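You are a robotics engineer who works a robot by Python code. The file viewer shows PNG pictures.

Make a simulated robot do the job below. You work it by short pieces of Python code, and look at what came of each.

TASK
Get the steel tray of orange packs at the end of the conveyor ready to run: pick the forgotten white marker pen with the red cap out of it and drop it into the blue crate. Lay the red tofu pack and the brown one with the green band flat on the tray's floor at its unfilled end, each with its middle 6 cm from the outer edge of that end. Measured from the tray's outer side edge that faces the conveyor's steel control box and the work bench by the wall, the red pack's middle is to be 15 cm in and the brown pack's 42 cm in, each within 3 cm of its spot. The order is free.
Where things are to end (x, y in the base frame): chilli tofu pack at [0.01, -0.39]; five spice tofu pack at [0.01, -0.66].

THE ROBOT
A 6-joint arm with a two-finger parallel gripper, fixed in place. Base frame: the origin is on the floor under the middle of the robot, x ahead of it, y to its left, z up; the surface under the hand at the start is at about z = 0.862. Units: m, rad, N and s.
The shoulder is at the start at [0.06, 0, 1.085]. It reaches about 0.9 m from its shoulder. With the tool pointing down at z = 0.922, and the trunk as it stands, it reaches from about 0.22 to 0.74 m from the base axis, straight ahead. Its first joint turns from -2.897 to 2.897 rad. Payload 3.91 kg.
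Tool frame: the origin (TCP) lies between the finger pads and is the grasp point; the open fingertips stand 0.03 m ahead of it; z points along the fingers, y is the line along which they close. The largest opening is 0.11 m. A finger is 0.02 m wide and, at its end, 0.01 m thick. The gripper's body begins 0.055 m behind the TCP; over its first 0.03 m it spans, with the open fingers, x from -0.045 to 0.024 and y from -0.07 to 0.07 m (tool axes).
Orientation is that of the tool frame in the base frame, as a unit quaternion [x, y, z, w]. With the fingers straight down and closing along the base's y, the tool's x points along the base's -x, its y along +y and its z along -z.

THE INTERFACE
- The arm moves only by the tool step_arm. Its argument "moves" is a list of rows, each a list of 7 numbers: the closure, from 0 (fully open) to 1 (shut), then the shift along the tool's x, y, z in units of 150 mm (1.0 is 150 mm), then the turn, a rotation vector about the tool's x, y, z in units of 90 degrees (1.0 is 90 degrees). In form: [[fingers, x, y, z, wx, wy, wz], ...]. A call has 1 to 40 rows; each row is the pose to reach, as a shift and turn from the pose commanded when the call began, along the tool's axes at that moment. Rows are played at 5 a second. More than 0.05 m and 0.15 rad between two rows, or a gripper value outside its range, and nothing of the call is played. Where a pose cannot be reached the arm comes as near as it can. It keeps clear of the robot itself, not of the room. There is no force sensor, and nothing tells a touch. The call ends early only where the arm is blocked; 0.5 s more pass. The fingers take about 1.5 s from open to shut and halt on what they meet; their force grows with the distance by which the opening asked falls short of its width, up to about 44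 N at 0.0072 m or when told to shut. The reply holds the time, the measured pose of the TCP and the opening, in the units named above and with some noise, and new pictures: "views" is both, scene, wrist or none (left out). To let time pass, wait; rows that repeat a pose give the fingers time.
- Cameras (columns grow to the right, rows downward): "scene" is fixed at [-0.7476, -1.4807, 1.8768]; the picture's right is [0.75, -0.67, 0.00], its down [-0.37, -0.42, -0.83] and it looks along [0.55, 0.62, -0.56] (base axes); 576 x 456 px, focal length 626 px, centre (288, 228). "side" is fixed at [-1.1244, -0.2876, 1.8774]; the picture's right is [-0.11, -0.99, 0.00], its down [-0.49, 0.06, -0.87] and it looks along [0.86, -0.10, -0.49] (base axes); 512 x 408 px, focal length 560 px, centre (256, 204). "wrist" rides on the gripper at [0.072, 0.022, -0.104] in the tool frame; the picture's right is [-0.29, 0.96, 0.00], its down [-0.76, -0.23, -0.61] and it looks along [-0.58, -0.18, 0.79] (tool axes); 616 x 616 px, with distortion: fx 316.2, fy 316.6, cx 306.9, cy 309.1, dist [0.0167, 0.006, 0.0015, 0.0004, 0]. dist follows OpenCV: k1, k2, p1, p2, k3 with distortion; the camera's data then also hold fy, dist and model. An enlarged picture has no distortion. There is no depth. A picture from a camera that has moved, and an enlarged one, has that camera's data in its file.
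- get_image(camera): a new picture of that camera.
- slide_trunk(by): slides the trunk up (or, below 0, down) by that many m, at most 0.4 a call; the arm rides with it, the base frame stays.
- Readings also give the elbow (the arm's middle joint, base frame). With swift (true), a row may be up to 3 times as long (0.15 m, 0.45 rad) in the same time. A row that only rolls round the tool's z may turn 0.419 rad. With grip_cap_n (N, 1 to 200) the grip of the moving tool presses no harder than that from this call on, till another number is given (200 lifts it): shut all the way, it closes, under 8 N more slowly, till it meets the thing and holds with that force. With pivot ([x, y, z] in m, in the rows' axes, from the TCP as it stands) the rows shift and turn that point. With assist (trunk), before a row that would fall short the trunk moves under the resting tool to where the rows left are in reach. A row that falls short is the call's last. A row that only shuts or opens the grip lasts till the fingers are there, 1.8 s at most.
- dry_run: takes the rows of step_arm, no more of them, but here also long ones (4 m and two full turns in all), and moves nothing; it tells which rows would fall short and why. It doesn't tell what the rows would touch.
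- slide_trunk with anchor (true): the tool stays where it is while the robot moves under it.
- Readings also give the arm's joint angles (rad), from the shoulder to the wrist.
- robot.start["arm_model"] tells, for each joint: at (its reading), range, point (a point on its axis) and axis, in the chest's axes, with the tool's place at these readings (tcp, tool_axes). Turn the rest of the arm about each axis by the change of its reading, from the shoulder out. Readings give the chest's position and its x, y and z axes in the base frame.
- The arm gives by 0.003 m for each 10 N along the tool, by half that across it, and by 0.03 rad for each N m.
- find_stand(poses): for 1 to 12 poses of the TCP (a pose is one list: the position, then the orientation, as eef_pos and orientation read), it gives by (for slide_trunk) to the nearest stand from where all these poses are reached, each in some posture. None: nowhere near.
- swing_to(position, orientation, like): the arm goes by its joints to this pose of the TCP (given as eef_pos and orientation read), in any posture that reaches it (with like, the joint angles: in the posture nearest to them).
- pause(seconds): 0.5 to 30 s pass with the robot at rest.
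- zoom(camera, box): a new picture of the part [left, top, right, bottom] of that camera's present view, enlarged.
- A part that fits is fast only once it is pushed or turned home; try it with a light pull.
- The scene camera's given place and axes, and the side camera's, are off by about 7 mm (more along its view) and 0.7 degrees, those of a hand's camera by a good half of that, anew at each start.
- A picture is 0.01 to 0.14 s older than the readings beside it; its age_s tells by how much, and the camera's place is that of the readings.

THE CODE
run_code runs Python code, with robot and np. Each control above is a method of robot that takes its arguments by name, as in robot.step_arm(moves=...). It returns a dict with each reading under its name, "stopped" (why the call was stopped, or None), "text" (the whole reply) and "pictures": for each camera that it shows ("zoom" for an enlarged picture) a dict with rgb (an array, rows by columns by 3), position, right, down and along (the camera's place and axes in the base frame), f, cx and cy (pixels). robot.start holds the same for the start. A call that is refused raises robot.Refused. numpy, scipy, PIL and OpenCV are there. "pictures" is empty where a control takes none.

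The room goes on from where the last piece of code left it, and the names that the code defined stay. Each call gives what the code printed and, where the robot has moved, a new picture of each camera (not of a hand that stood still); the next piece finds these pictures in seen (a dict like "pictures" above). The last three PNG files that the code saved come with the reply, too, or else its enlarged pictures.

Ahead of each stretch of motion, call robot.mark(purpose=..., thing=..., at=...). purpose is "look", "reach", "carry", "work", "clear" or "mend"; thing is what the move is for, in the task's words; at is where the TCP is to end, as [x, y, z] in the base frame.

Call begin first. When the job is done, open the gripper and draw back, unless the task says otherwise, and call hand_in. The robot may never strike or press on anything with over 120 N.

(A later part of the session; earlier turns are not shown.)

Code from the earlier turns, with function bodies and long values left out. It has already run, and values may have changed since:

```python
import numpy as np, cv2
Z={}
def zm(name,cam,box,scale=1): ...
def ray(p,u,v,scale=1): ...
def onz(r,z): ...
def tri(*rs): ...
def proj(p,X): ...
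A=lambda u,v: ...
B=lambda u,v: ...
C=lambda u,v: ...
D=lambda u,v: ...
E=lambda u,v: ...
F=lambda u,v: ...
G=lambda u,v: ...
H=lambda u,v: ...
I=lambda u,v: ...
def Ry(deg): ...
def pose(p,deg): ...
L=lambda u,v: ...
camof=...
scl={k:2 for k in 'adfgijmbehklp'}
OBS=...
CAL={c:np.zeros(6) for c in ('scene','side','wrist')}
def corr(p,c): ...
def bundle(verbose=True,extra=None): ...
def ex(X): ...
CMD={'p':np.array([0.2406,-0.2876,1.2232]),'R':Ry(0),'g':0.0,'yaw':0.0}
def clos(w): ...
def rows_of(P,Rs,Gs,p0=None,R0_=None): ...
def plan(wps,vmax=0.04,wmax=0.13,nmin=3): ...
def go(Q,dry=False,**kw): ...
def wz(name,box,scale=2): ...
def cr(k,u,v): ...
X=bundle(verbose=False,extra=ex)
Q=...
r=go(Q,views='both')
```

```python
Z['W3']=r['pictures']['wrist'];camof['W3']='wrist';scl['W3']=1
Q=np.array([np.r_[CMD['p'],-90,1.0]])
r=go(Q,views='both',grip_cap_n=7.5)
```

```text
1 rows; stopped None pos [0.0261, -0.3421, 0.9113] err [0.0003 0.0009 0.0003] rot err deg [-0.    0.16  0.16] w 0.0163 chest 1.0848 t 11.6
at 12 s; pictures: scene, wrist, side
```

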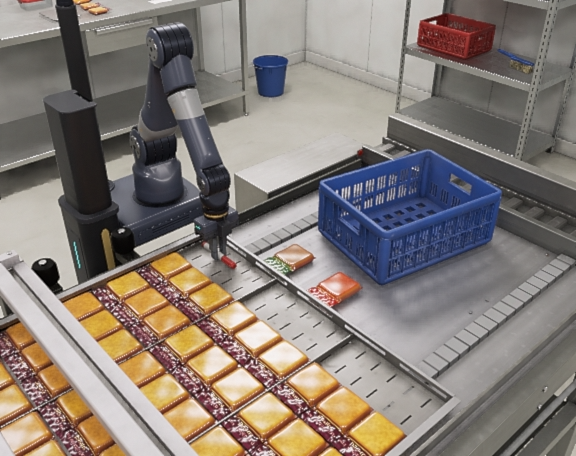

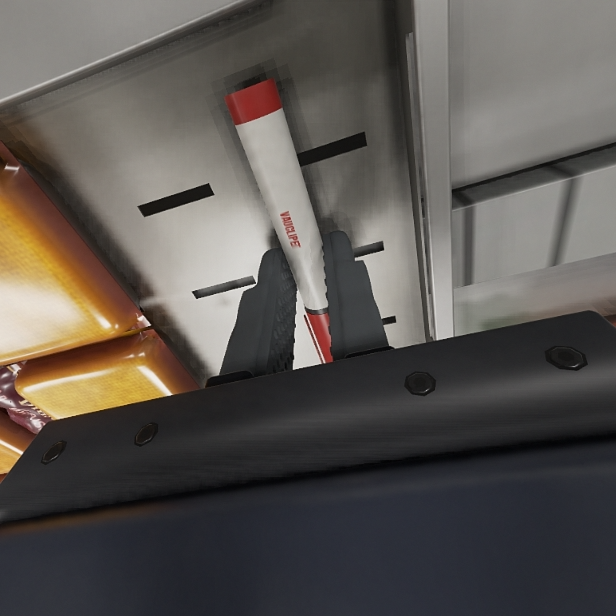

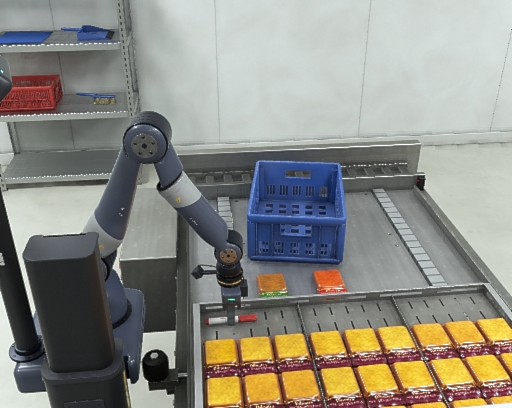

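```python
robot.mark(purpose='carry',thing='white marker pen with the red cap',at=[0.42,-0.545,0.958])
Q=plan([([0.027,-0.346,0.96],-90,1),([0.08,-0.385,1.05],-82,1),([0.21,-0.455,1.102],-65,1),([0.37,-0.525,1.102],-48,1),([0.418,-0.544,1.06],-45,1),([0.42,-0.545,0.958],-45,1)])
print(Q.round(3))
d=go(Q,dry=True);print(d['text'])
if 'every row' in d['text']:
    r=go(Q,views='both')
```

```text
[[ 2.6000e-02 -3.4300e-01  9.2500e-01 -9.0000e+01  1.0000e+00]
 [ 2.7000e-02 -3.4600e-01  9.5800e-01 -9.0000e+01  1.0000e+00]
 [ 3.6000e-02 -3.5400e-01  9.9400e-01 -8.8657e+01  1.0000e+00]
 [ 5.6000e-02 -3.6800e-01  1.0250e+00 -8.5673e+01  1.0000e+00]
 [ 8.0000e-02 -3.8500e-01  1.0500e+00 -8.2010e+01  1.0000e+00]
 [ 1.0900e-01 -4.0200e-01  1.0700e+00 -7.8004e+01  1.0000e+00]
 [ 1.4000e-01 -4.1900e-01  1.0850e+00 -7.3824e+01  1.0000e+00]
 [ 1.7300e-01 -4.3700e-01  1.0970e+00 -6.9563e+01  1.0000e+00]
 [ 2.0700e-01 -4.5400e-01  1.1020e+00 -6.5328e+01  1.0000e+00]
 [ 2.4200e-01 -4.7000e-01  1.1020e+00 -6.1173e+01  1.0000e+00]
 [ 2.7800e-01 -4.8600e-01  1.1020e+00 -5.7068e+01  1.0000e+00]
 [ 3.1400e-01 -5.0200e-01  1.1020e+00 -5.3167e+01  1.0000e+00]
 [ 3.5000e-01 -5.1700e-01  1.1020e+00 -4.9671e+01  1.0000e+00]
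 [ 3.8500e-01 -5.3100e-01  1.0980e+00 -4.6973e+01  1.0000e+00]
 [ 4.1300e-01 -5.4200e-01  1.0730e+00 -4.5275e+01  1.0000e+00]
 [ 4.1900e-01 -5.4400e-01  1.0360e+00 -4.5000e+01  1.0000e+00]
 [ 4.2000e-01 -5.4500e-01  9.9700e-01 -4.5000e+01  1.0000e+00]
 [ 4.2000e-01 -5.4500e-01  9.6800e-01 -4.5000e+01  1.0000e+00]
 [ 4.2000e-01 -5.4500e-01  9.5800e-01 -4.5000e+01  1.0000e+00]]
every row is in reach
19 rows; stopped None pos [0.4201, -0.5451, 0.9579] err [ 0.0001 -0.0001 -0.0001] rot err deg [ 0.    0.   -0.03] w 0.0162 chest 1.085 t 16.6
at 17 s; pictures: scene, wrist, side
```

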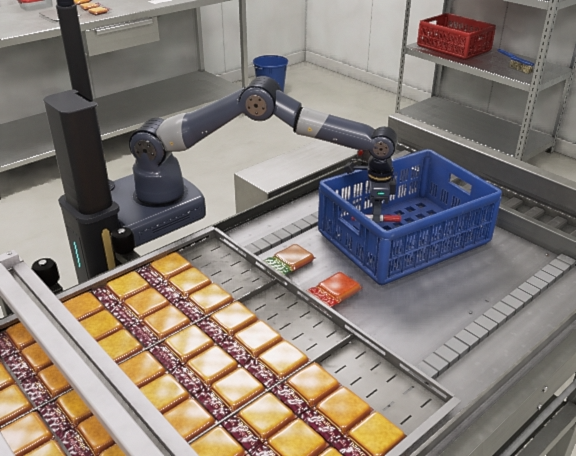

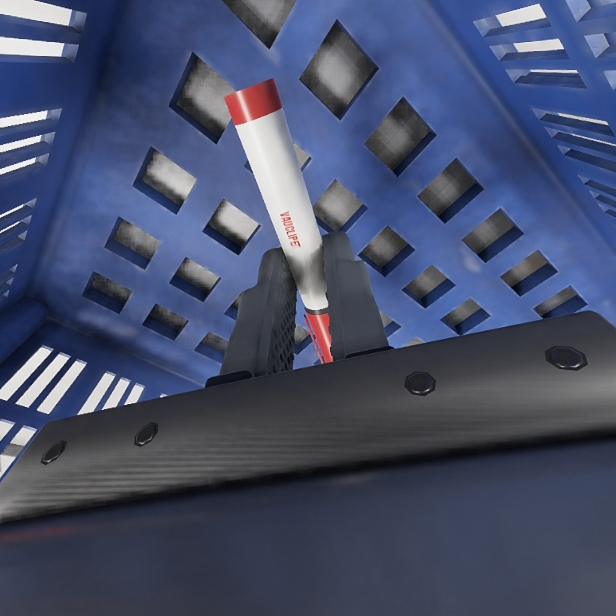

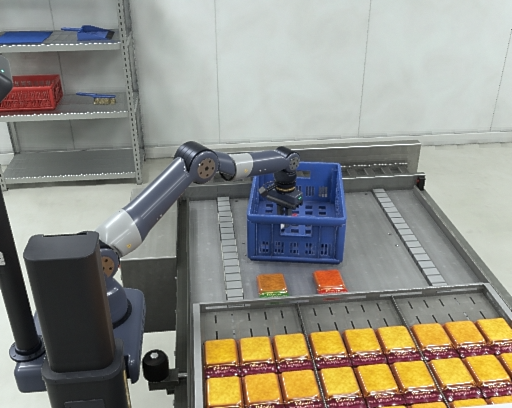

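```python
robot.mark(purpose='clear',thing='white marker pen with the red cap',at=[0.42,-0.545,0.958])
r=go(np.array([np.r_[CMD['p'],-45,clos(0.05)]]),views='both',grip_cap_n=20)
```

```text
1 rows; stopped None pos [0.4199, -0.5454, 0.958] err [-0.0001 -0.0004  0.    ] rot err deg [ 0.04  0.11 -0.03] w 0.0502 chest 1.085 t 17.3
at 17 s; pictures: scene, wrist, side
```

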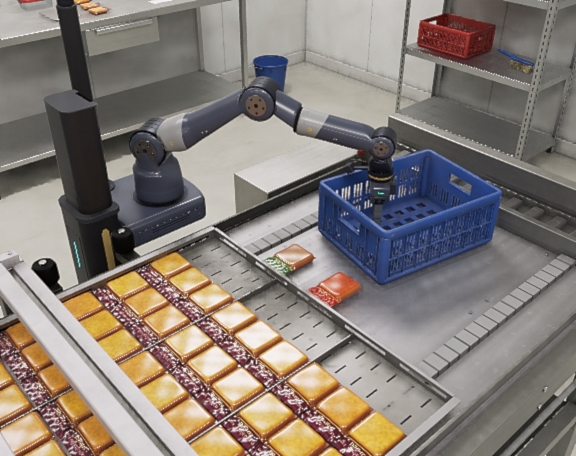

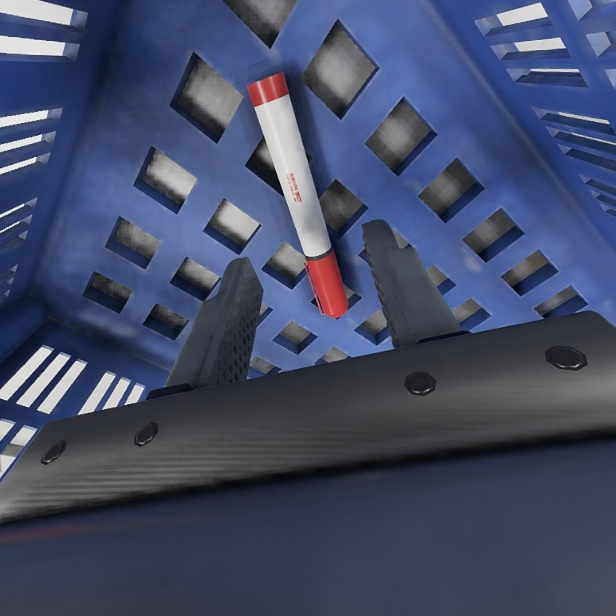

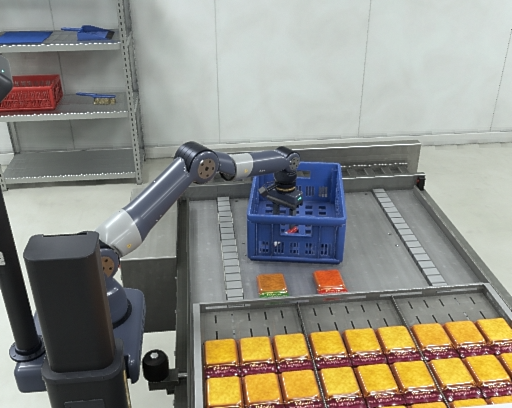

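```python
robot.mark(purpose='reach',thing='red chilli tofu pack',at=[0.174,-0.642,0.896])
Q=plan([([0.419,-0.545,1.05],-45,clos(0.05)),([0.37,-0.562,1.098],-36,clos(0.075)),([0.235,-0.615,1.096],-11,0),([0.18,-0.638,1.045],-1,0),([0.174,-0.642,0.965],0,0)])
np.set_printoptions(suppress=True,precision=4)
print(Q)
d=go(Q,dry=True);print(d['text'])
if 'every row' in d['text']:
    r=go(Q,views='both')
    Z['W4']=r['pictures']['wrist'];camof['W4']='wrist';scl['W4']=1
    wz('t',[120,0,500,380],2)
```

```text
[[  0.42    -0.545    0.9716 -45.       0.5455]
 [  0.4198  -0.545    1.0047 -45.       0.5455]
 [  0.4192  -0.545    1.0436 -45.       0.5455]
 [  0.4043  -0.5499   1.0779 -42.3474   0.4709]
 [  0.3733  -0.5608   1.0977 -36.616    0.3302]
 [  0.3369  -0.5744   1.0979 -29.8735   0.2096]
 [  0.3006  -0.5886   1.0975 -23.139    0.1056]
 [  0.2645  -0.603    1.0969 -16.4359   0.0276]
 [  0.2285  -0.6176   1.0949  -9.8177   0.    ]
 [  0.198   -0.6301   1.0749  -4.251    0.    ]
 [  0.1796  -0.6383   1.0424  -0.928    0.    ]
 [  0.1753  -0.6411   1.0039  -0.2113   0.    ]
 [  0.1741  -0.6419   0.9747  -0.0127   0.    ]
 [  0.174   -0.642    0.965    0.       0.    ]]
every row is in reach
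14 rows; stopped None pos [0.1736, -0.6421, 0.9658] err [-0.0004 -0.0001  0.0008] rot err deg [0. 0. 0.] w 0.11 chest 1.0852 t 20.5
at 20 s; pictures: scene, wrist, side, t.png
```

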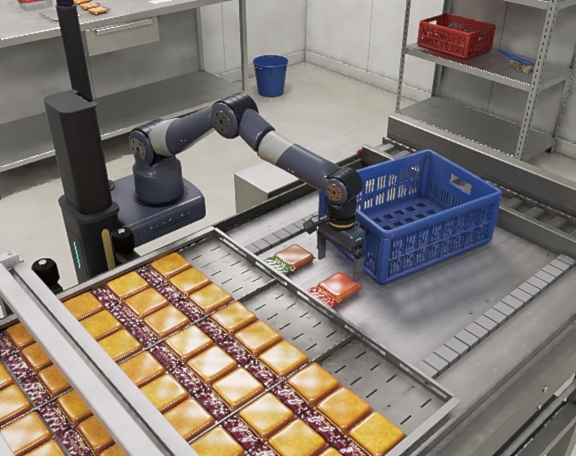

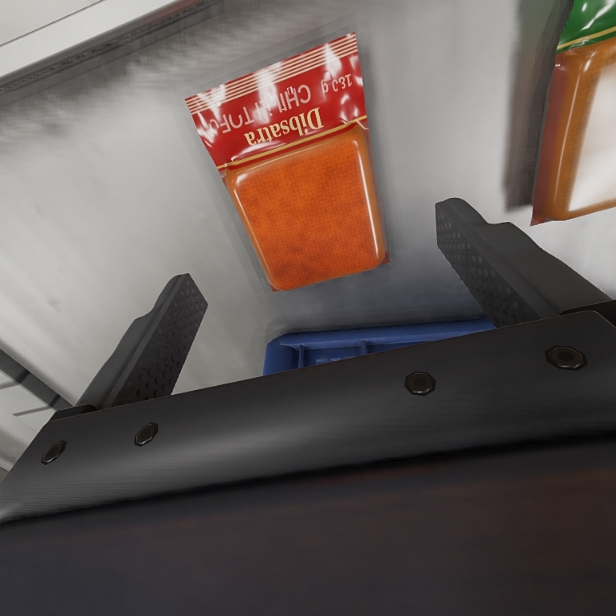

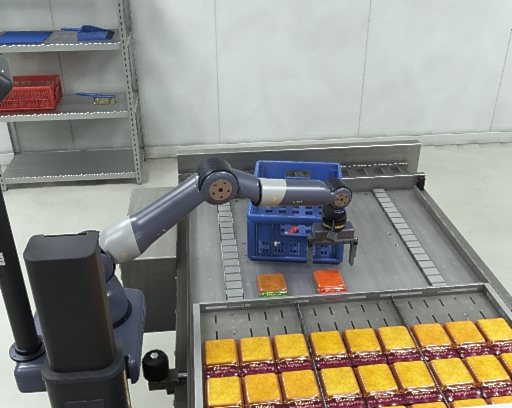

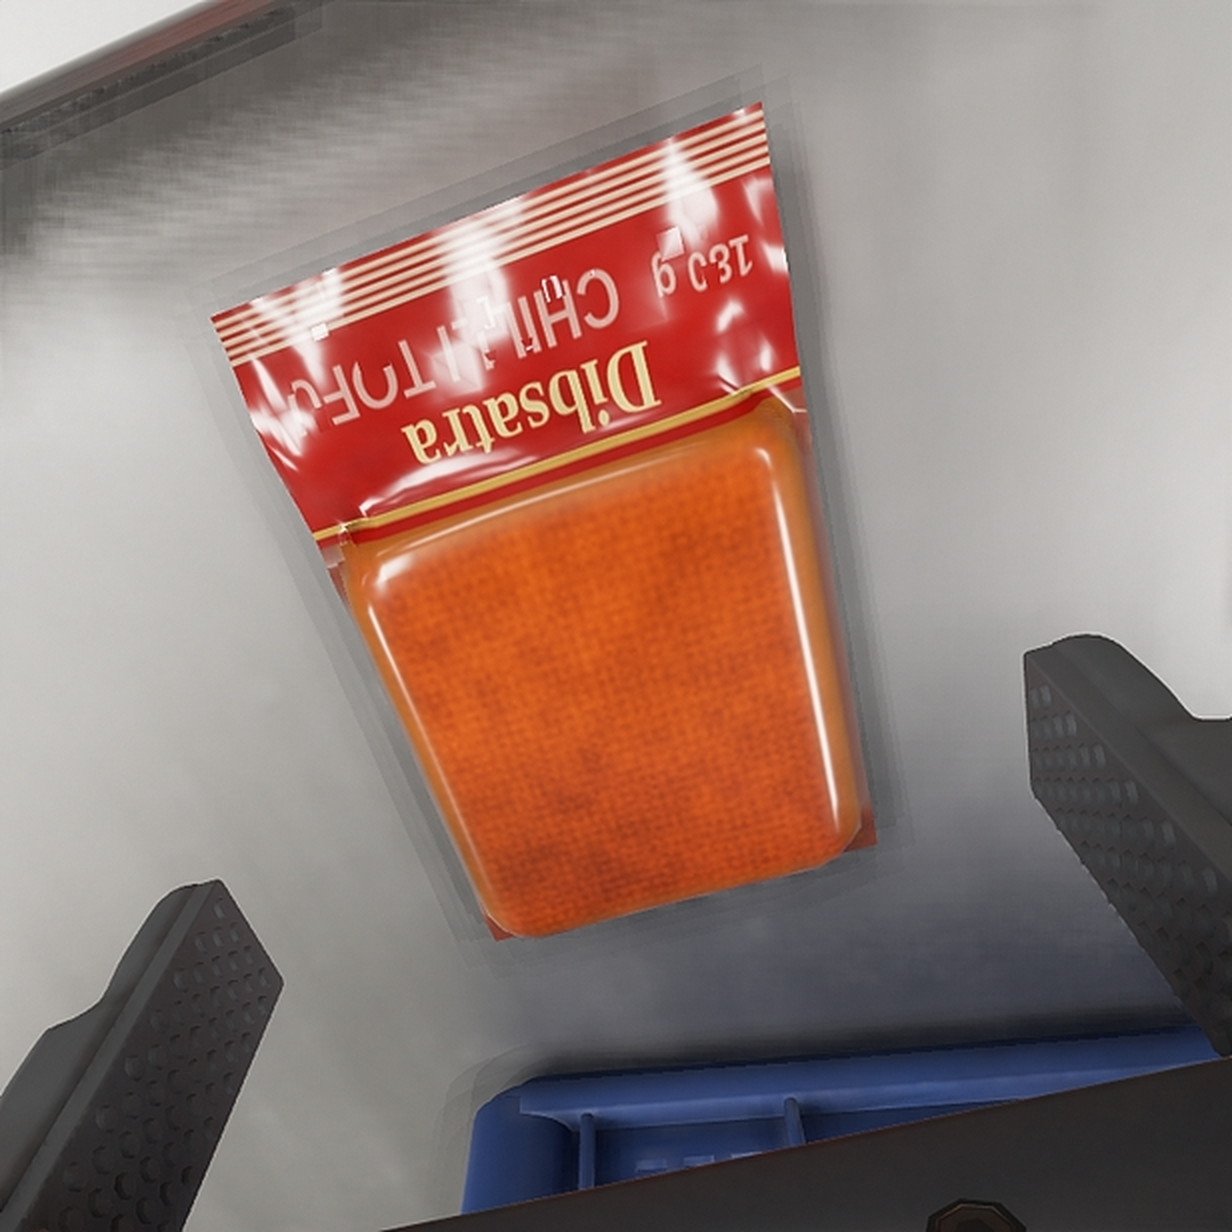

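```python
OBS['rd_f+'].append(('t',876,846));OBS['rd_f-'].append(('t',496,940));OBS['rd_e+'].append(('t',761,103))
OBS['rd_e-']=[('d',728,868),('t',212,317)]
OBS['br_f-'].append(('W4',531,225))
X=bundle(verbose=False,extra=ex)
for k in ('n3f','n3n','s3f','s4f','or2-','or2+','or4+','tray_ci','tray_co','tray_eo','br_f+','br_f-','br_e+','br_e-','rd_f+','rd_f-','rd_e+','rd_e-'): print(k,X[k].round(4))
print(CAL)
for uv in [(1075,130),(1095,650),(1115,1200)]: print('wall foot',onz(cr('s3',*uv),X['n3f'][2]).round(4))
for uv in [(1185,100),(1187,650),(1188,1200)]: print('wall top in',onz(cr('s3',*uv),X['tray_ci'][2]).round(4))
for uv in [(414,20),(422,200),(432,320),(448,20),(451,200),(453,320)]: print('W3 flange',onz(cr('W3',*uv),X['tray_ci'][2]).round(4))
for uv in [(0,45),(150,0),(0,75)]: print('W4 flange',onz(cr('W4',*uv),X['tray_ci'][2]).round(4))
```

```text
n3f [-0.0028 -0.3936  0.8773]
n3n [-0.0355 -0.3936  0.8776]
s3f [ 0.0604 -0.3935  0.8775]
s4f [ 0.0604 -0.4384  0.8775]
or2- [-0.0574 -0.4378  0.8913]
or2+ [-0.0576 -0.3543  0.8912]
or4+ [-0.0562 -0.5356  0.8907]
tray_ci [ 0.0732 -0.2631  0.9103]
tray_co [ 0.0747 -0.2462  0.91  ]
tray_eo [ 0.0785 -0.2632  0.91  ]
br_f+ [ 0.2237 -0.4312  0.8752]
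br_f- [ 0.2236 -0.5144  0.8748]
br_e+ [ 0.1035 -0.4313  0.8795]
br_e- [ 0.1035 -0.5145  0.877 ]
rd_f+ [ 0.2247 -0.6011  0.8753]
rd_f- [ 0.2242 -0.6842  0.8752]
rd_e+ [ 0.1041 -0.601   0.8804]
rd_e- [ 0.1042 -0.6843  0.879 ]
{'scene': array([ 0.0117,  0.001 , -0.0039,  0.0035,  0.0033,  0.0107]), 'side': array([ 0.0087, -0.0071, -0.0021,  0.0029,  0.0022,  0.001 ]), 'wrist': array([-0.0043, -0.0017, -0.0029,  0.0001,  0.0008,  0.0091])}
wall foot [ 0.0748 -0.3701  0.8773]
wall foot [ 0.0751 -0.4121  0.8773]
wall foot [ 0.0753 -0.4866  0.8773]
wall top in [ 0.0709 -0.3693  0.9103]
wall top in [ 0.0714 -0.4023  0.9103]
wall top in [ 0.072  -0.4583  0.9103]
W3 flange [ 0.0707 -0.275   0.9103]
W3 flange [ 0.0698 -0.3166  0.9103]
W3 flange [ 0.0701 -0.3663  0.9103]
W3 flange [ 0.078  -0.2772  0.9103]
W3 flange [ 0.0783 -0.3192  0.9103]
W3 flange [ 0.0781 -0.3686  0.9103]
W4 flange [ 0.0723 -0.7296  0.9103]
W4 flange [ 0.0767 -0.6707  0.9103]
W4 flange [ 0.079  -0.7372  0.9103]
at 20 s; pictures: none, as the robot has not moved
```

```python
Q=plan([([0.174,-0.6426,0.93],0,clos(0.106)),([0.174,-0.6426,0.8965],0,clos(0.102))],vmax=0.025)
r=go(Q,views='both')
```

```text
5 rows; stopped None pos [0.1719, -0.6419, 0.897] err [-0.0021  0.0007  0.0005] rot err deg [0.23 0.11 0.  ] w 0.1024 chest 1.0851 t 21.7
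at 22 s; pictures: scene, wrist, side
```

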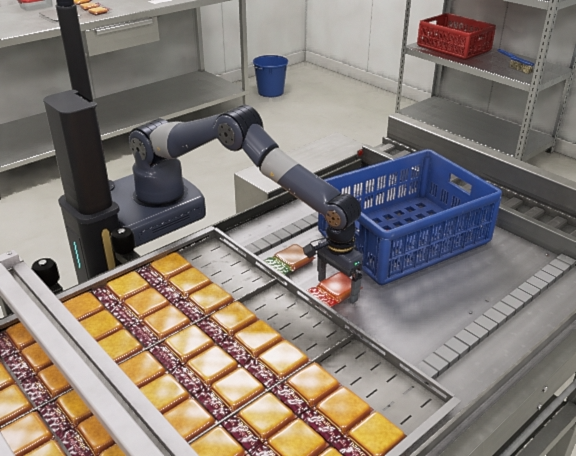

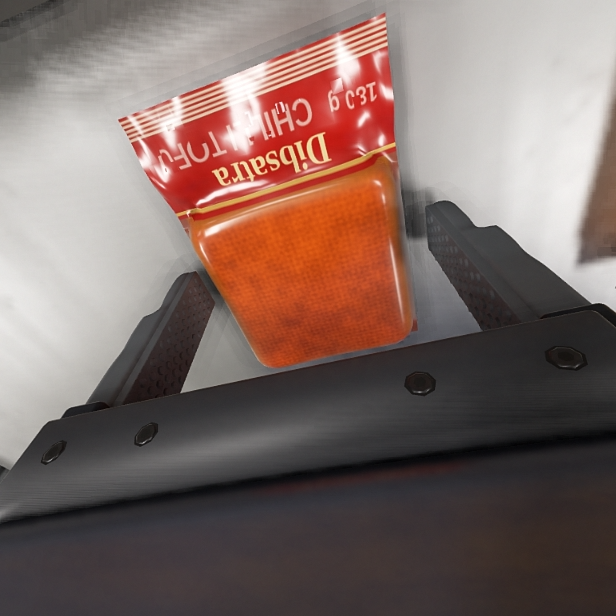

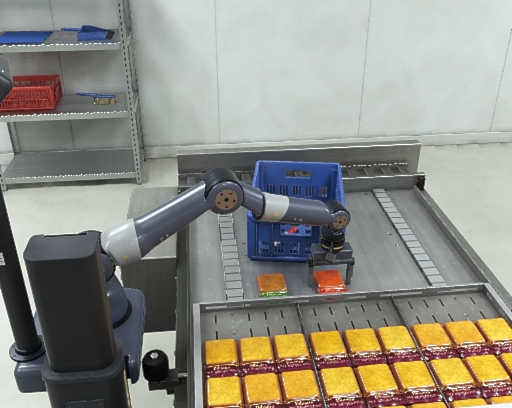

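```python
r=go(np.array([np.r_[CMD['p'],0,1.0]]),views='both',grip_cap_n=14)
Z['W5']=r['pictures']['wrist'];camof['W5']='wrist';scl['W5']=1;r5=r
```

```text
1 rows; stopped None pos [0.1718, -0.6432, 0.8974] err [-0.0022 -0.0006  0.0009] rot err deg [0.23 0.   0.  ] w 0.069 chest 1.0851 t 25.0
at 25 s; pictures: scene, wrist, side
```

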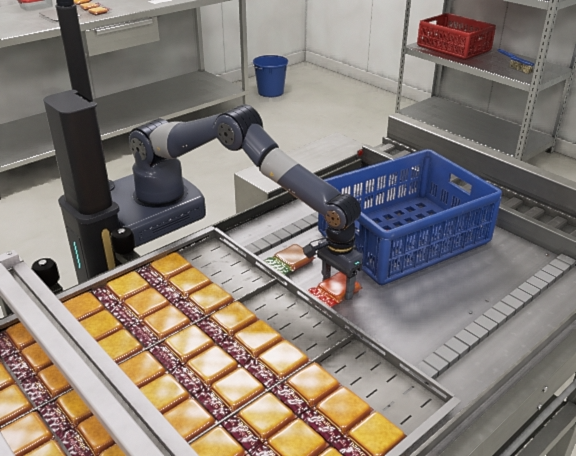

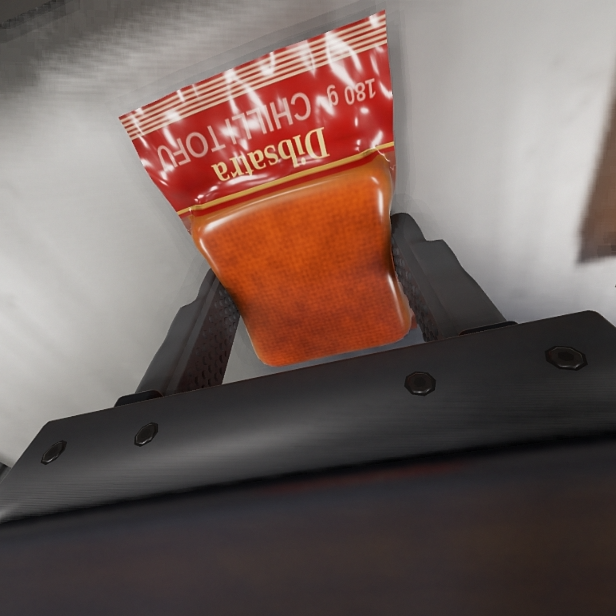

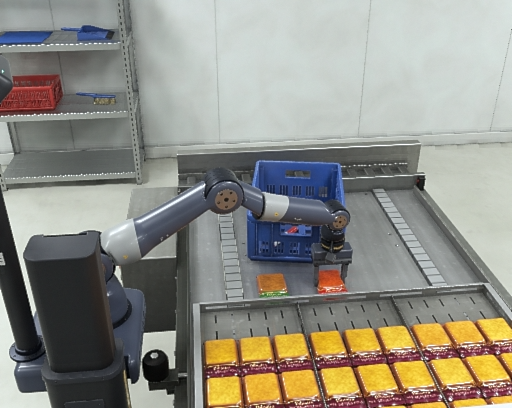

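```python
robot.mark(purpose='carry',thing='red chilli tofu pack',at=[0.014,-0.395,0.913])
Q=plan([([0.173,-0.640,0.94],0,1),([0.145,-0.595,0.985],0,1),([0.05,-0.45,0.99],0,1),([0.014,-0.395,0.962],0,1)],vmax=0.035)
print(Q)
r=go(Q,views='both',grip_cap_n=10)
Z['W6']=r['pictures']['wrist'];camof['W6']='wrist';scl['W6']=1;r6=r
zm('u1','scene',[185,215,281,291],2);camof['u1']='scene';scl['u1']=2
zm('u2','side',[185,250,305,345],2);camof['u2']='side';scl['u2']=2
```

```text
[[ 0.1739 -0.6424  0.9078  0.      1.    ]
 [ 0.1732 -0.6406  0.9353  0.      1.    ]
 [ 0.1658 -0.628   0.9633  0.      1.    ]
 [ 0.1518 -0.6057  0.9816  0.      1.    ]
 [ 0.1347 -0.5788  0.9863  0.      1.    ]
 [ 0.117  -0.5517  0.9878  0.      1.    ]
 [ 0.0993 -0.5247  0.9889  0.      1.    ]
 [ 0.0814 -0.4977  0.9895  0.      1.    ]
 [ 0.0636 -0.4707  0.9899  0.      1.    ]
 [ 0.0459 -0.4437  0.9894  0.      1.    ]
 [ 0.0293 -0.4184  0.9783  0.      1.    ]
 [ 0.0178 -0.4008  0.9661  0.      1.    ]
 [ 0.014  -0.395   0.962   0.      1.    ]]
13 rows; stopped None pos [0.0158, -0.3947, 0.9623] err [0.0018 0.0003 0.0003] rot err deg [0.23 0.   0.  ] w 0.0686 chest 1.0857 t 28.6
at 29 s; pictures: scene, wrist, side, u1.png, u2.png
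```

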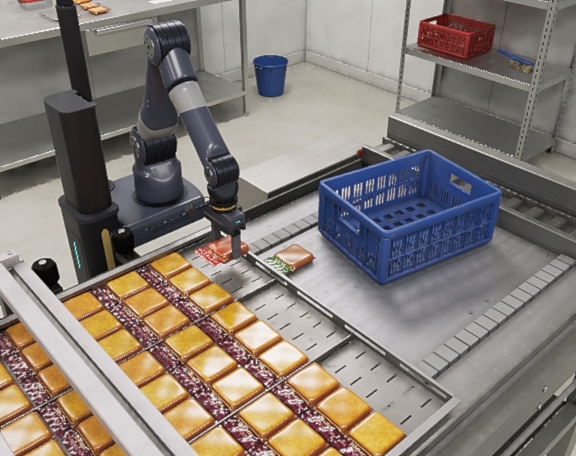

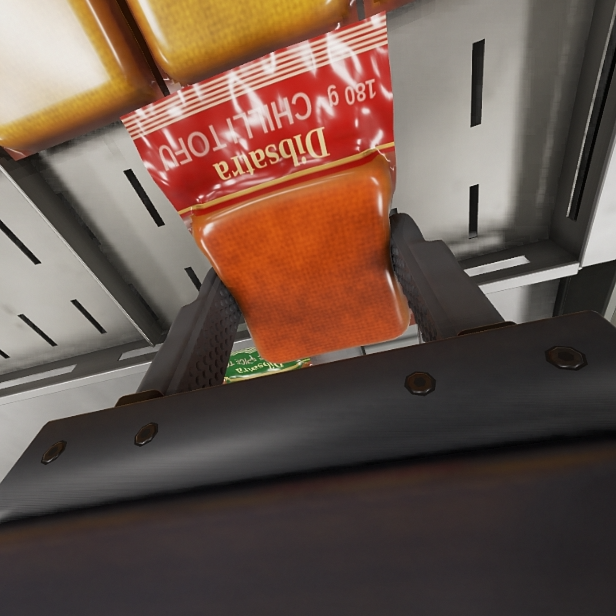

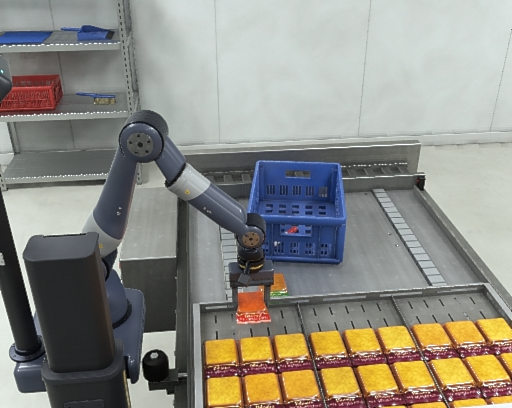

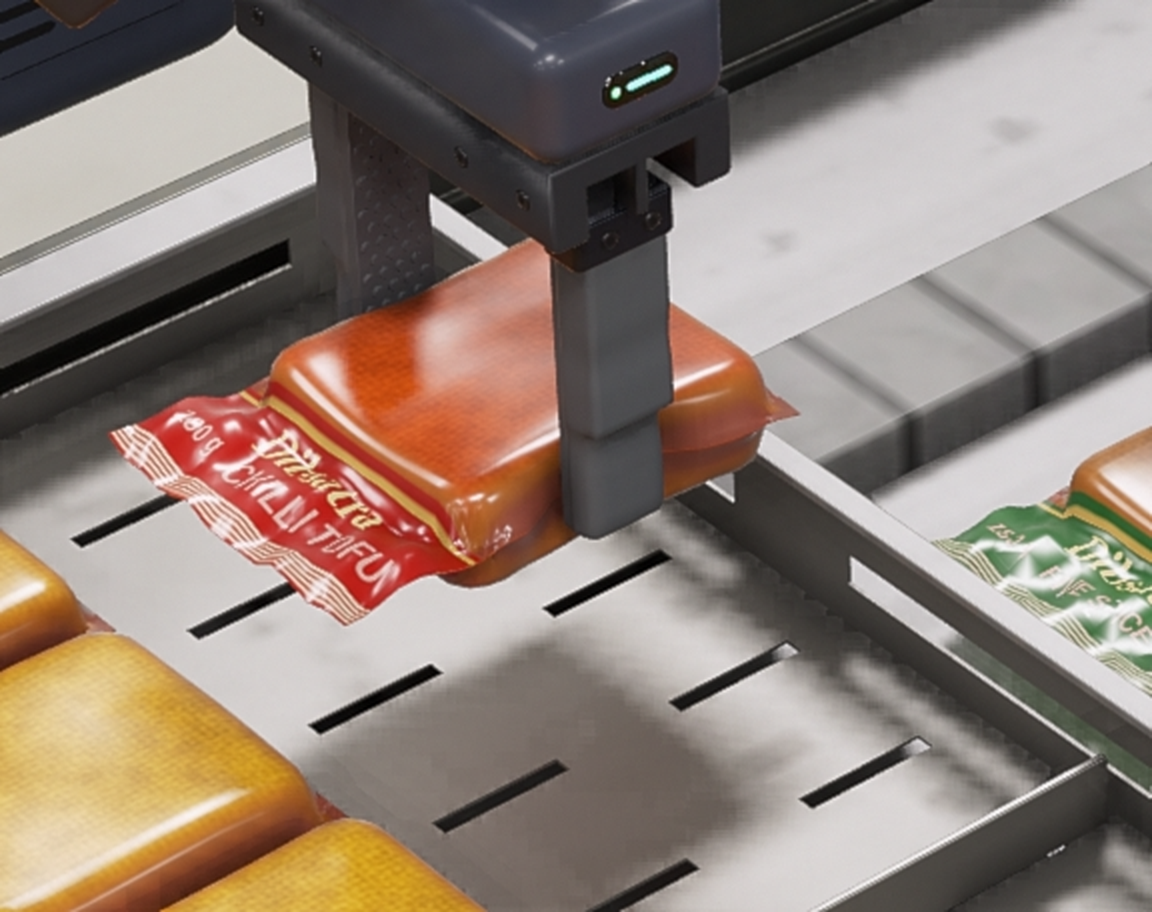

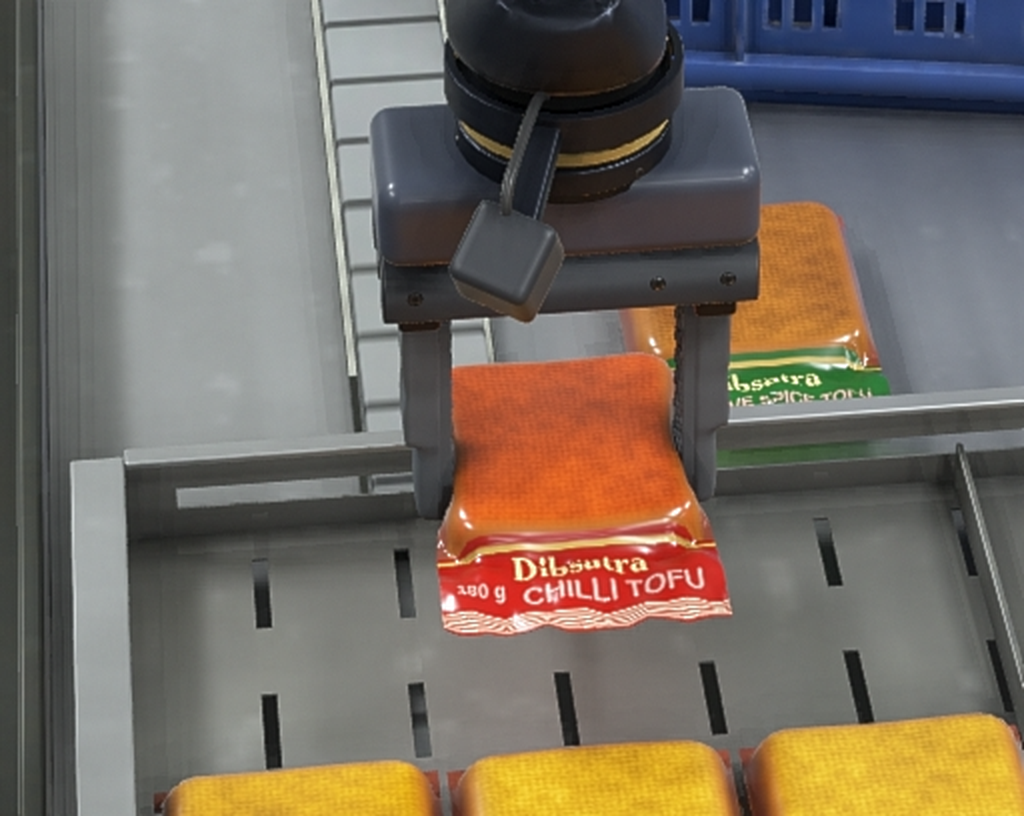

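```python
print('band +y',tri(cr('u1',109,433),cr('u2',444,630),cr('W6',386,12)))
print('band -y',tri(cr('u1',346,626),cr('u2',732,614),cr('W6',121,118)))
print('far -y',onz(cr('u1',800,415),0.8753+0.9623-0.8974), 'far +y', onz(cr('W6',416,324),0.8753+0.9623-0.8974))
print('or3 -y corner',onz(cr('W6',16,160),0.891),'or3 +y',onz(cr('W6',163,97),0.891))
print('slot1',onz(cr('W6',473,238),0.8775),X['s1f'],'corner',onz(cr('W6',580,262),0.9103))
```

```text
band +y (array([-0.055 , -0.3534,  0.9435]), [0.0002, 0.0011, 0.0012])
band -y (array([-0.0547, -0.4381,  0.9403]), [0.0004, 0.0011, 0.0009])
far -y [ 0.0616 -0.4414  0.9402] far +y [ 0.0621 -0.353   0.9402]
or3 -y corner [-0.0551 -0.5219  0.891 ] or3 +y [-0.0579 -0.4396  0.891 ]
slot1 [ 0.0604 -0.3015  0.8775] [ 0.0592 -0.3039  0.8781] corner [ 0.0712 -0.2611  0.9103]
at 29 s; pictures: none, as the robot has not moved
```

```python
Q=plan([([0.015,-0.395,0.935],0,1),([0.015,-0.395,0.9125],0,1)],vmax=0.016)
r=go(Q,views='both')
zm('u1','scene',[185,215,281,291],2)
```

```text
6 rows; stopped None pos [0.0151, -0.3941, 0.913] err [0.0001 0.0009 0.0005] rot err deg [0.23 0.   0.  ] w 0.0686 chest 1.0858 t 30.2
at 30 s; pictures: scene, wrist, side, u1.png
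```

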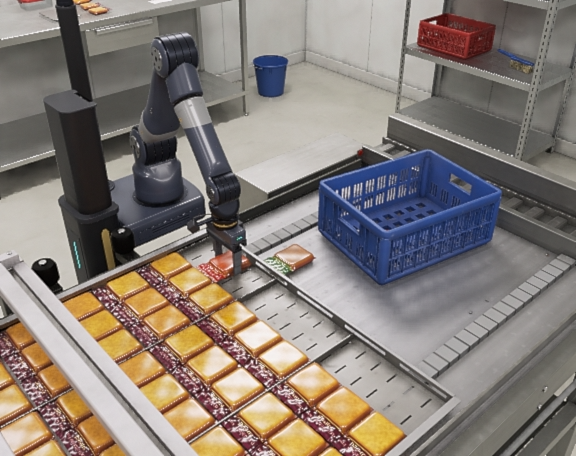

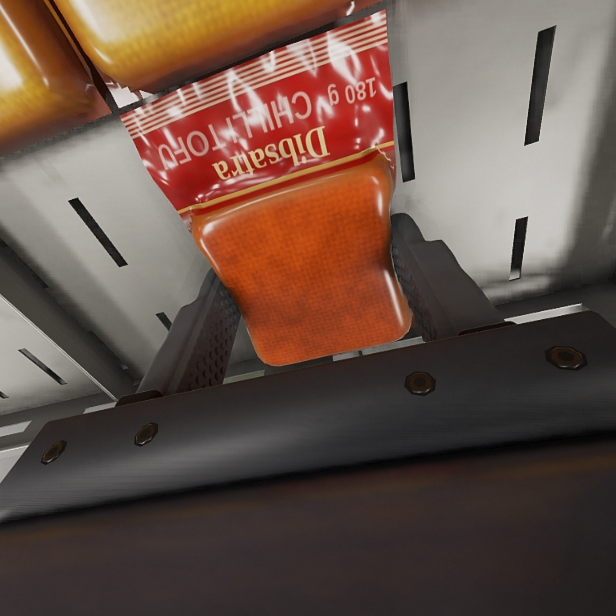

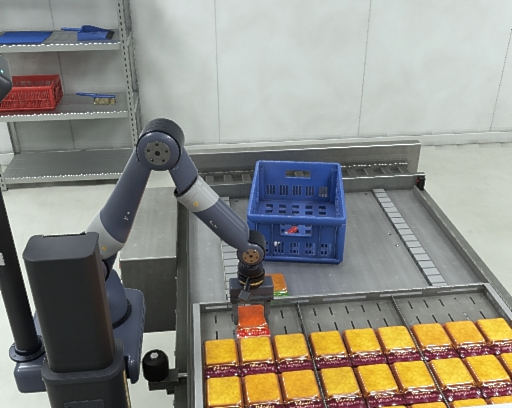

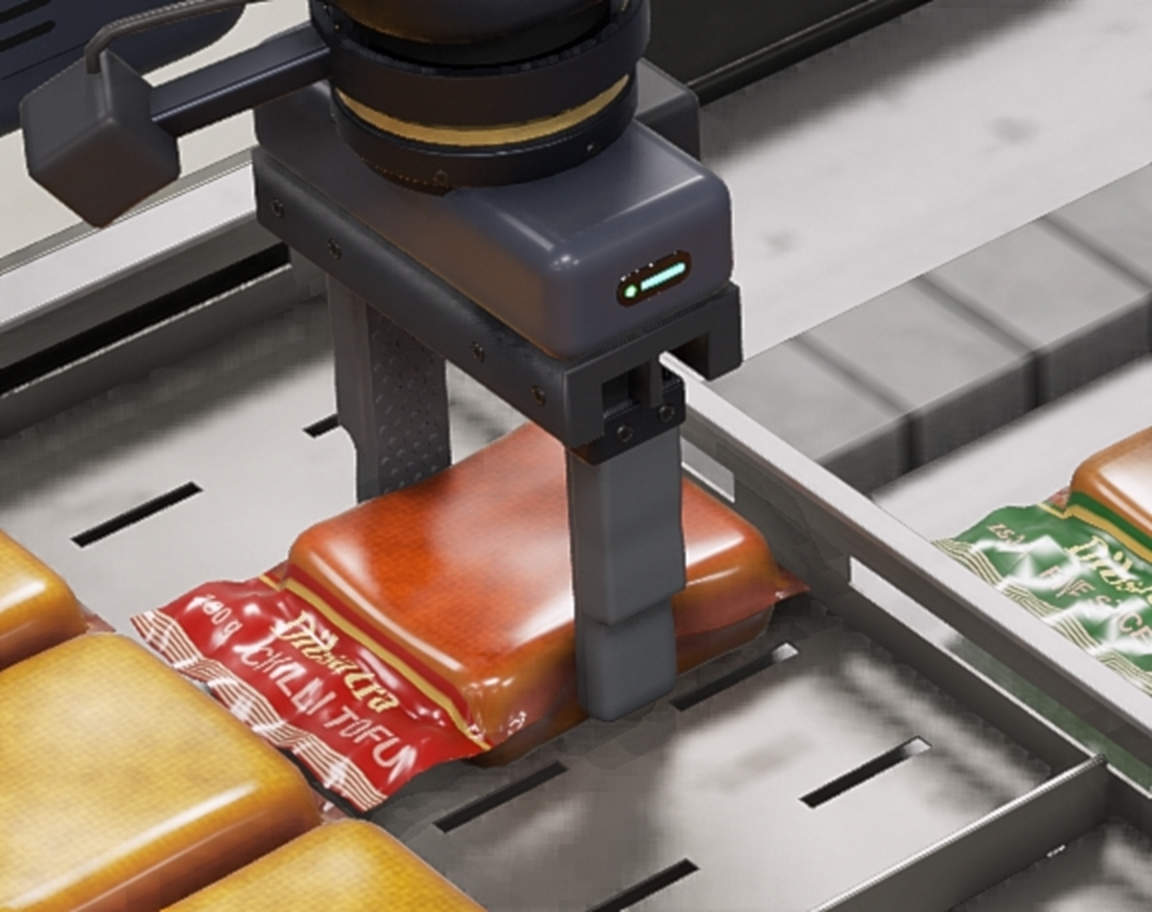

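```python
robot.mark(purpose='clear',thing='red chilli tofu pack',at=[0.016,-0.396,0.955])
r=go(np.array([np.r_[CMD['p'],0,clos(0.104)]]),views='none')
robot.mark(purpose='reach',thing='brown five spice tofu pack with the green band',at=[0.172,-0.473,0.897])
Q=plan([([0.017,-0.396,0.95],0,clos(0.104)),([0.055,-0.415,0.977],0,clos(0.104)),([0.14,-0.457,0.975],0,clos(0.104)),([0.172,-0.4728,0.945],0,clos(0.104))],vmax=0.035)
print(Q)
r=go(Q,views='both')
Z['W7']=r['pictures']['wrist'];camof['W7']='wrist';scl['W7']=1
zm('u1','scene',[185,215,281,291],2)
```

```text
1 rows; stopped None pos [0.0154, -0.3938, 0.9126] err [0.0004 0.0012 0.0001] rot err deg [0.23 0.   0.  ] w 0.1034 chest 1.0857 t 31.4
[[ 0.0152 -0.3951  0.9238  0.      0.0545]
 [ 0.0172 -0.3961  0.9512  0.      0.0545]
 [ 0.0385 -0.4067  0.9721  0.      0.0545]
 [ 0.0668 -0.4208  0.977   0.      0.0545]
 [ 0.0958 -0.4352  0.9766  0.      0.0545]
 [ 0.1248 -0.4495  0.9757  0.      0.0545]
 [ 0.1525 -0.4632  0.9689  0.      0.0545]
 [ 0.1674 -0.4706  0.9513  0.      0.0545]
 [ 0.172  -0.4728  0.945   0.      0.0545]]
9 rows; stopped None pos [0.1729, -0.4727, 0.9432] err [ 0.0009  0.0001 -0.0018] rot err deg [0.23 0.   0.  ] w 0.1034 chest 1.0857 t 34.2
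at 34 s; pictures: scene, wrist, side, u1.png
```

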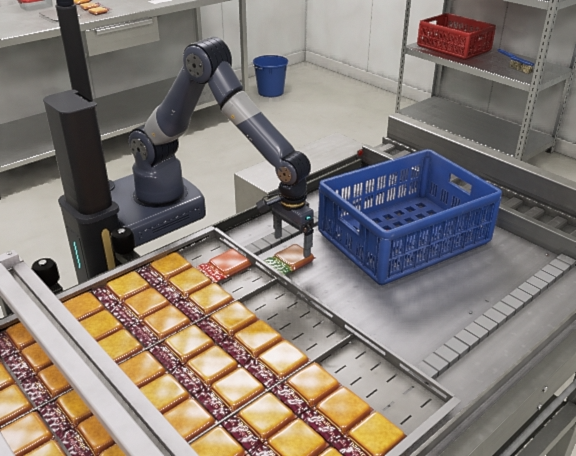

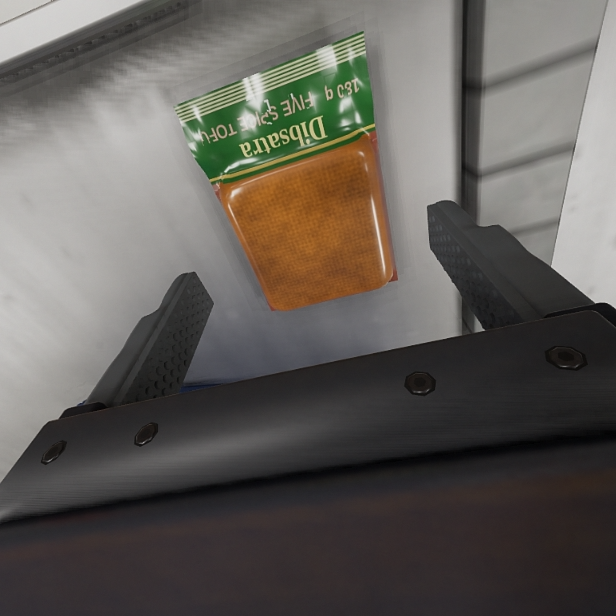

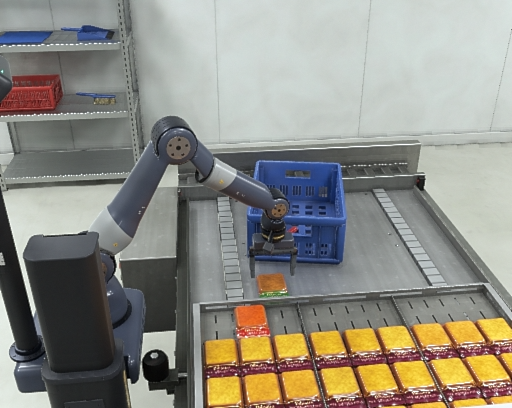

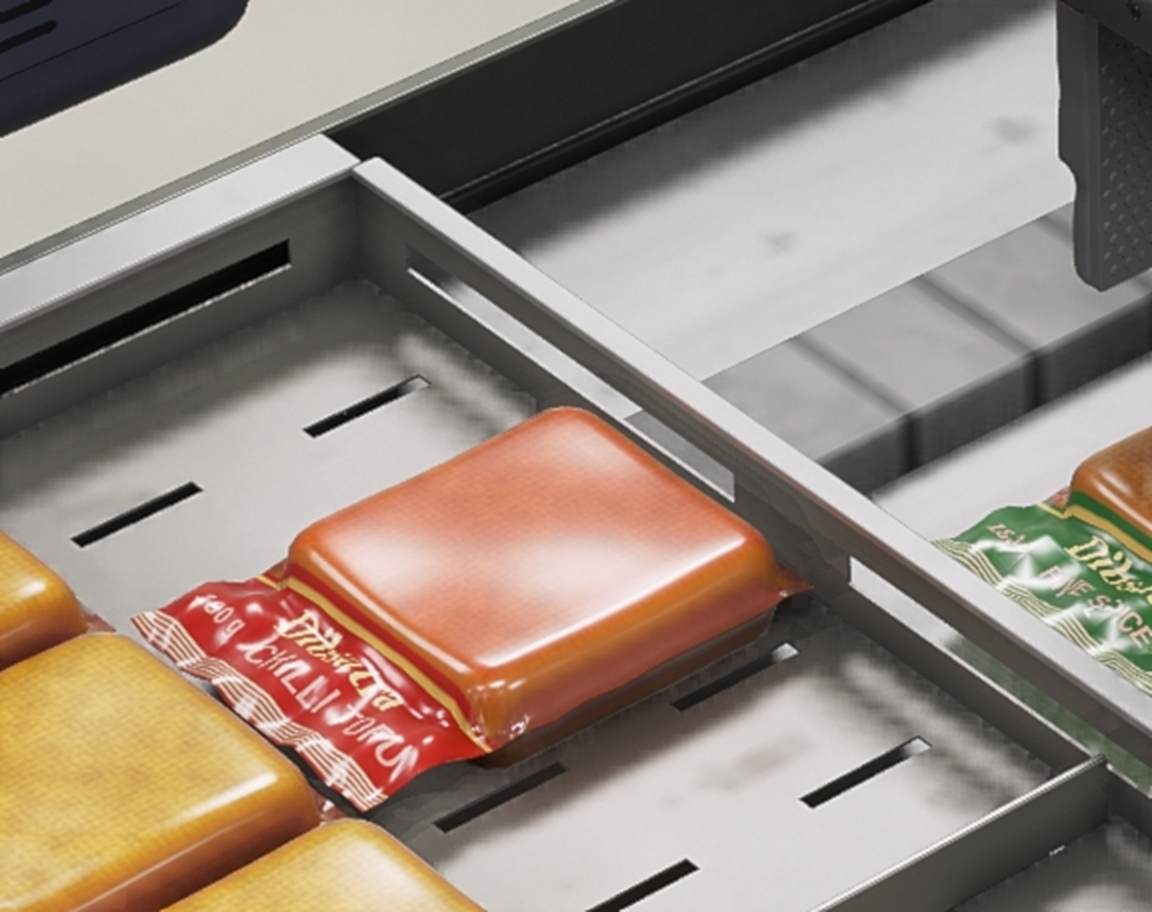

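```python
for uv,z in [((363,32),0.8795),((175,106),0.877),((398,279),0.875),((272,311),0.875)]: print(onz(cr('W7',*uv),z))
for uv in [(463,50),(463,180),(463,300)]: print('chain foot',onz(cr('W7',*uv),0.862))
for uv in [(484,50),(479,180)]: print('chain top',onz(cr('W7',*uv),0.876))
print('red',onz(cr('u1',131,620),0.896),onz(cr('u1',365,811),0.894),onz(cr('u1',812,589),0.891))
```

```text
[ 0.1035 -0.4311  0.8795]
[ 0.1036 -0.514   0.877 ]
[ 0.2232 -0.4305  0.875 ]
[ 0.2242 -0.5143  0.875 ]
chain foot [ 0.1219 -0.388   0.862 ]
chain foot [ 0.1786 -0.3874  0.862 ]
chain foot [ 0.2629 -0.3872  0.862 ]
chain top [ 0.1232 -0.3852  0.876 ]
chain top [ 0.1753 -0.385   0.876 ]
red [-0.0557 -0.3564  0.896 ] [-0.0556 -0.4408  0.894 ] [ 0.0651 -0.439   0.891 ]
at 34 s; pictures: none, as the robot has not moved
```

```python
Q=plan([([0.1715,-0.4726,0.92],0,clos(0.102)),([0.1712,-0.4726,0.8975],0,clos(0.100))],vmax=0.022)
Q=np.vstack([Q,Q[-1],np.r_[Q[-1,:4],1.0]])
r=go(Q,views='both',grip_cap_n=10)
Z['W8']=r['pictures']['wrist'];camof['W8']='wrist';scl['W8']=1;r8=r
```

```text
7 rows; stopped None pos [0.1713, -0.474, 0.8979] err [ 0.0001 -0.0014  0.0004] rot err deg [0.23 0.   0.  ] w 0.0727 chest 1.0858 t 37.8
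at 38 s; pictures: scene, wrist, side
```

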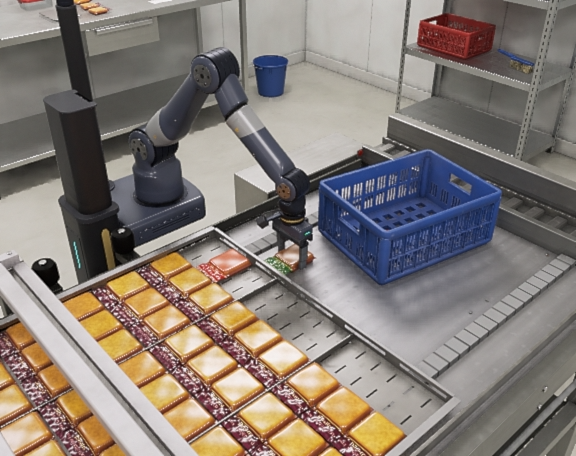

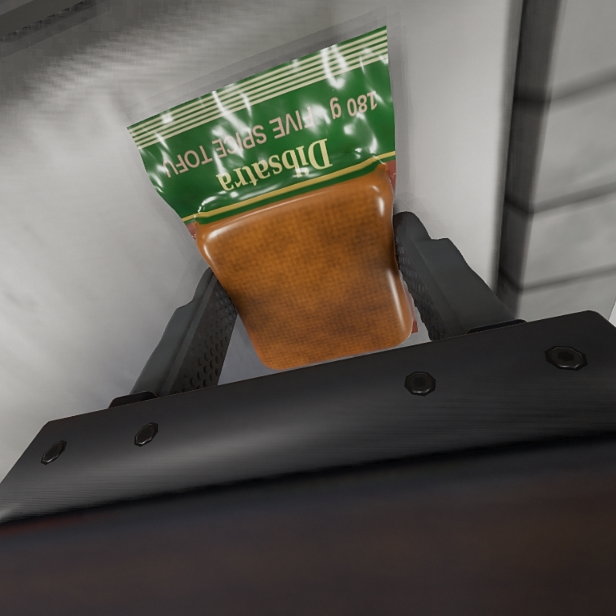

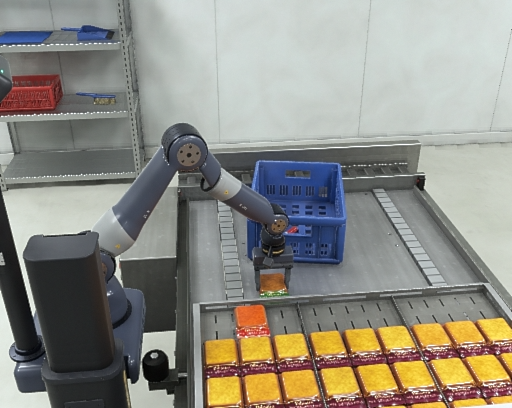

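```python
Q=plan([([0.170,-0.475,0.94],0,1),([0.145,-0.507,0.978],0,1),([0.055,-0.615,0.978],0,1),([0.016,-0.662,0.958],0,1)],vmax=0.035)
d=go(np.vstack([Q,[0.016,-0.662,0.913,0,1]]),dry=True);print(d['text'])
if 'every row' in d['text']:
    robot.mark(purpose='carry',thing='brown five spice tofu pack with the green band',at=[0.016,-0.662,0.913])
    r=go(Q,views='both')
    Z['W9']=r['pictures']['wrist'];camof['W9']='wrist';scl['W9']=1;r9=r
    zm('v1','scene',[245,270,341,346],2);camof['v1']='scene';scl['v1']=2
    zm('v2','side',[290,250,410,345],2);camof['v2']='side';scl['v2']=2
```

```text
every row is in reach
11 rows; stopped None pos [0.0168, -0.662, 0.9585] err [0.0008 0.     0.0005] rot err deg [0.23 0.   0.  ] w 0.0727 chest 1.0836 t 41.1
at 41 s; pictures: scene, wrist, side, v1.png, v2.png
```

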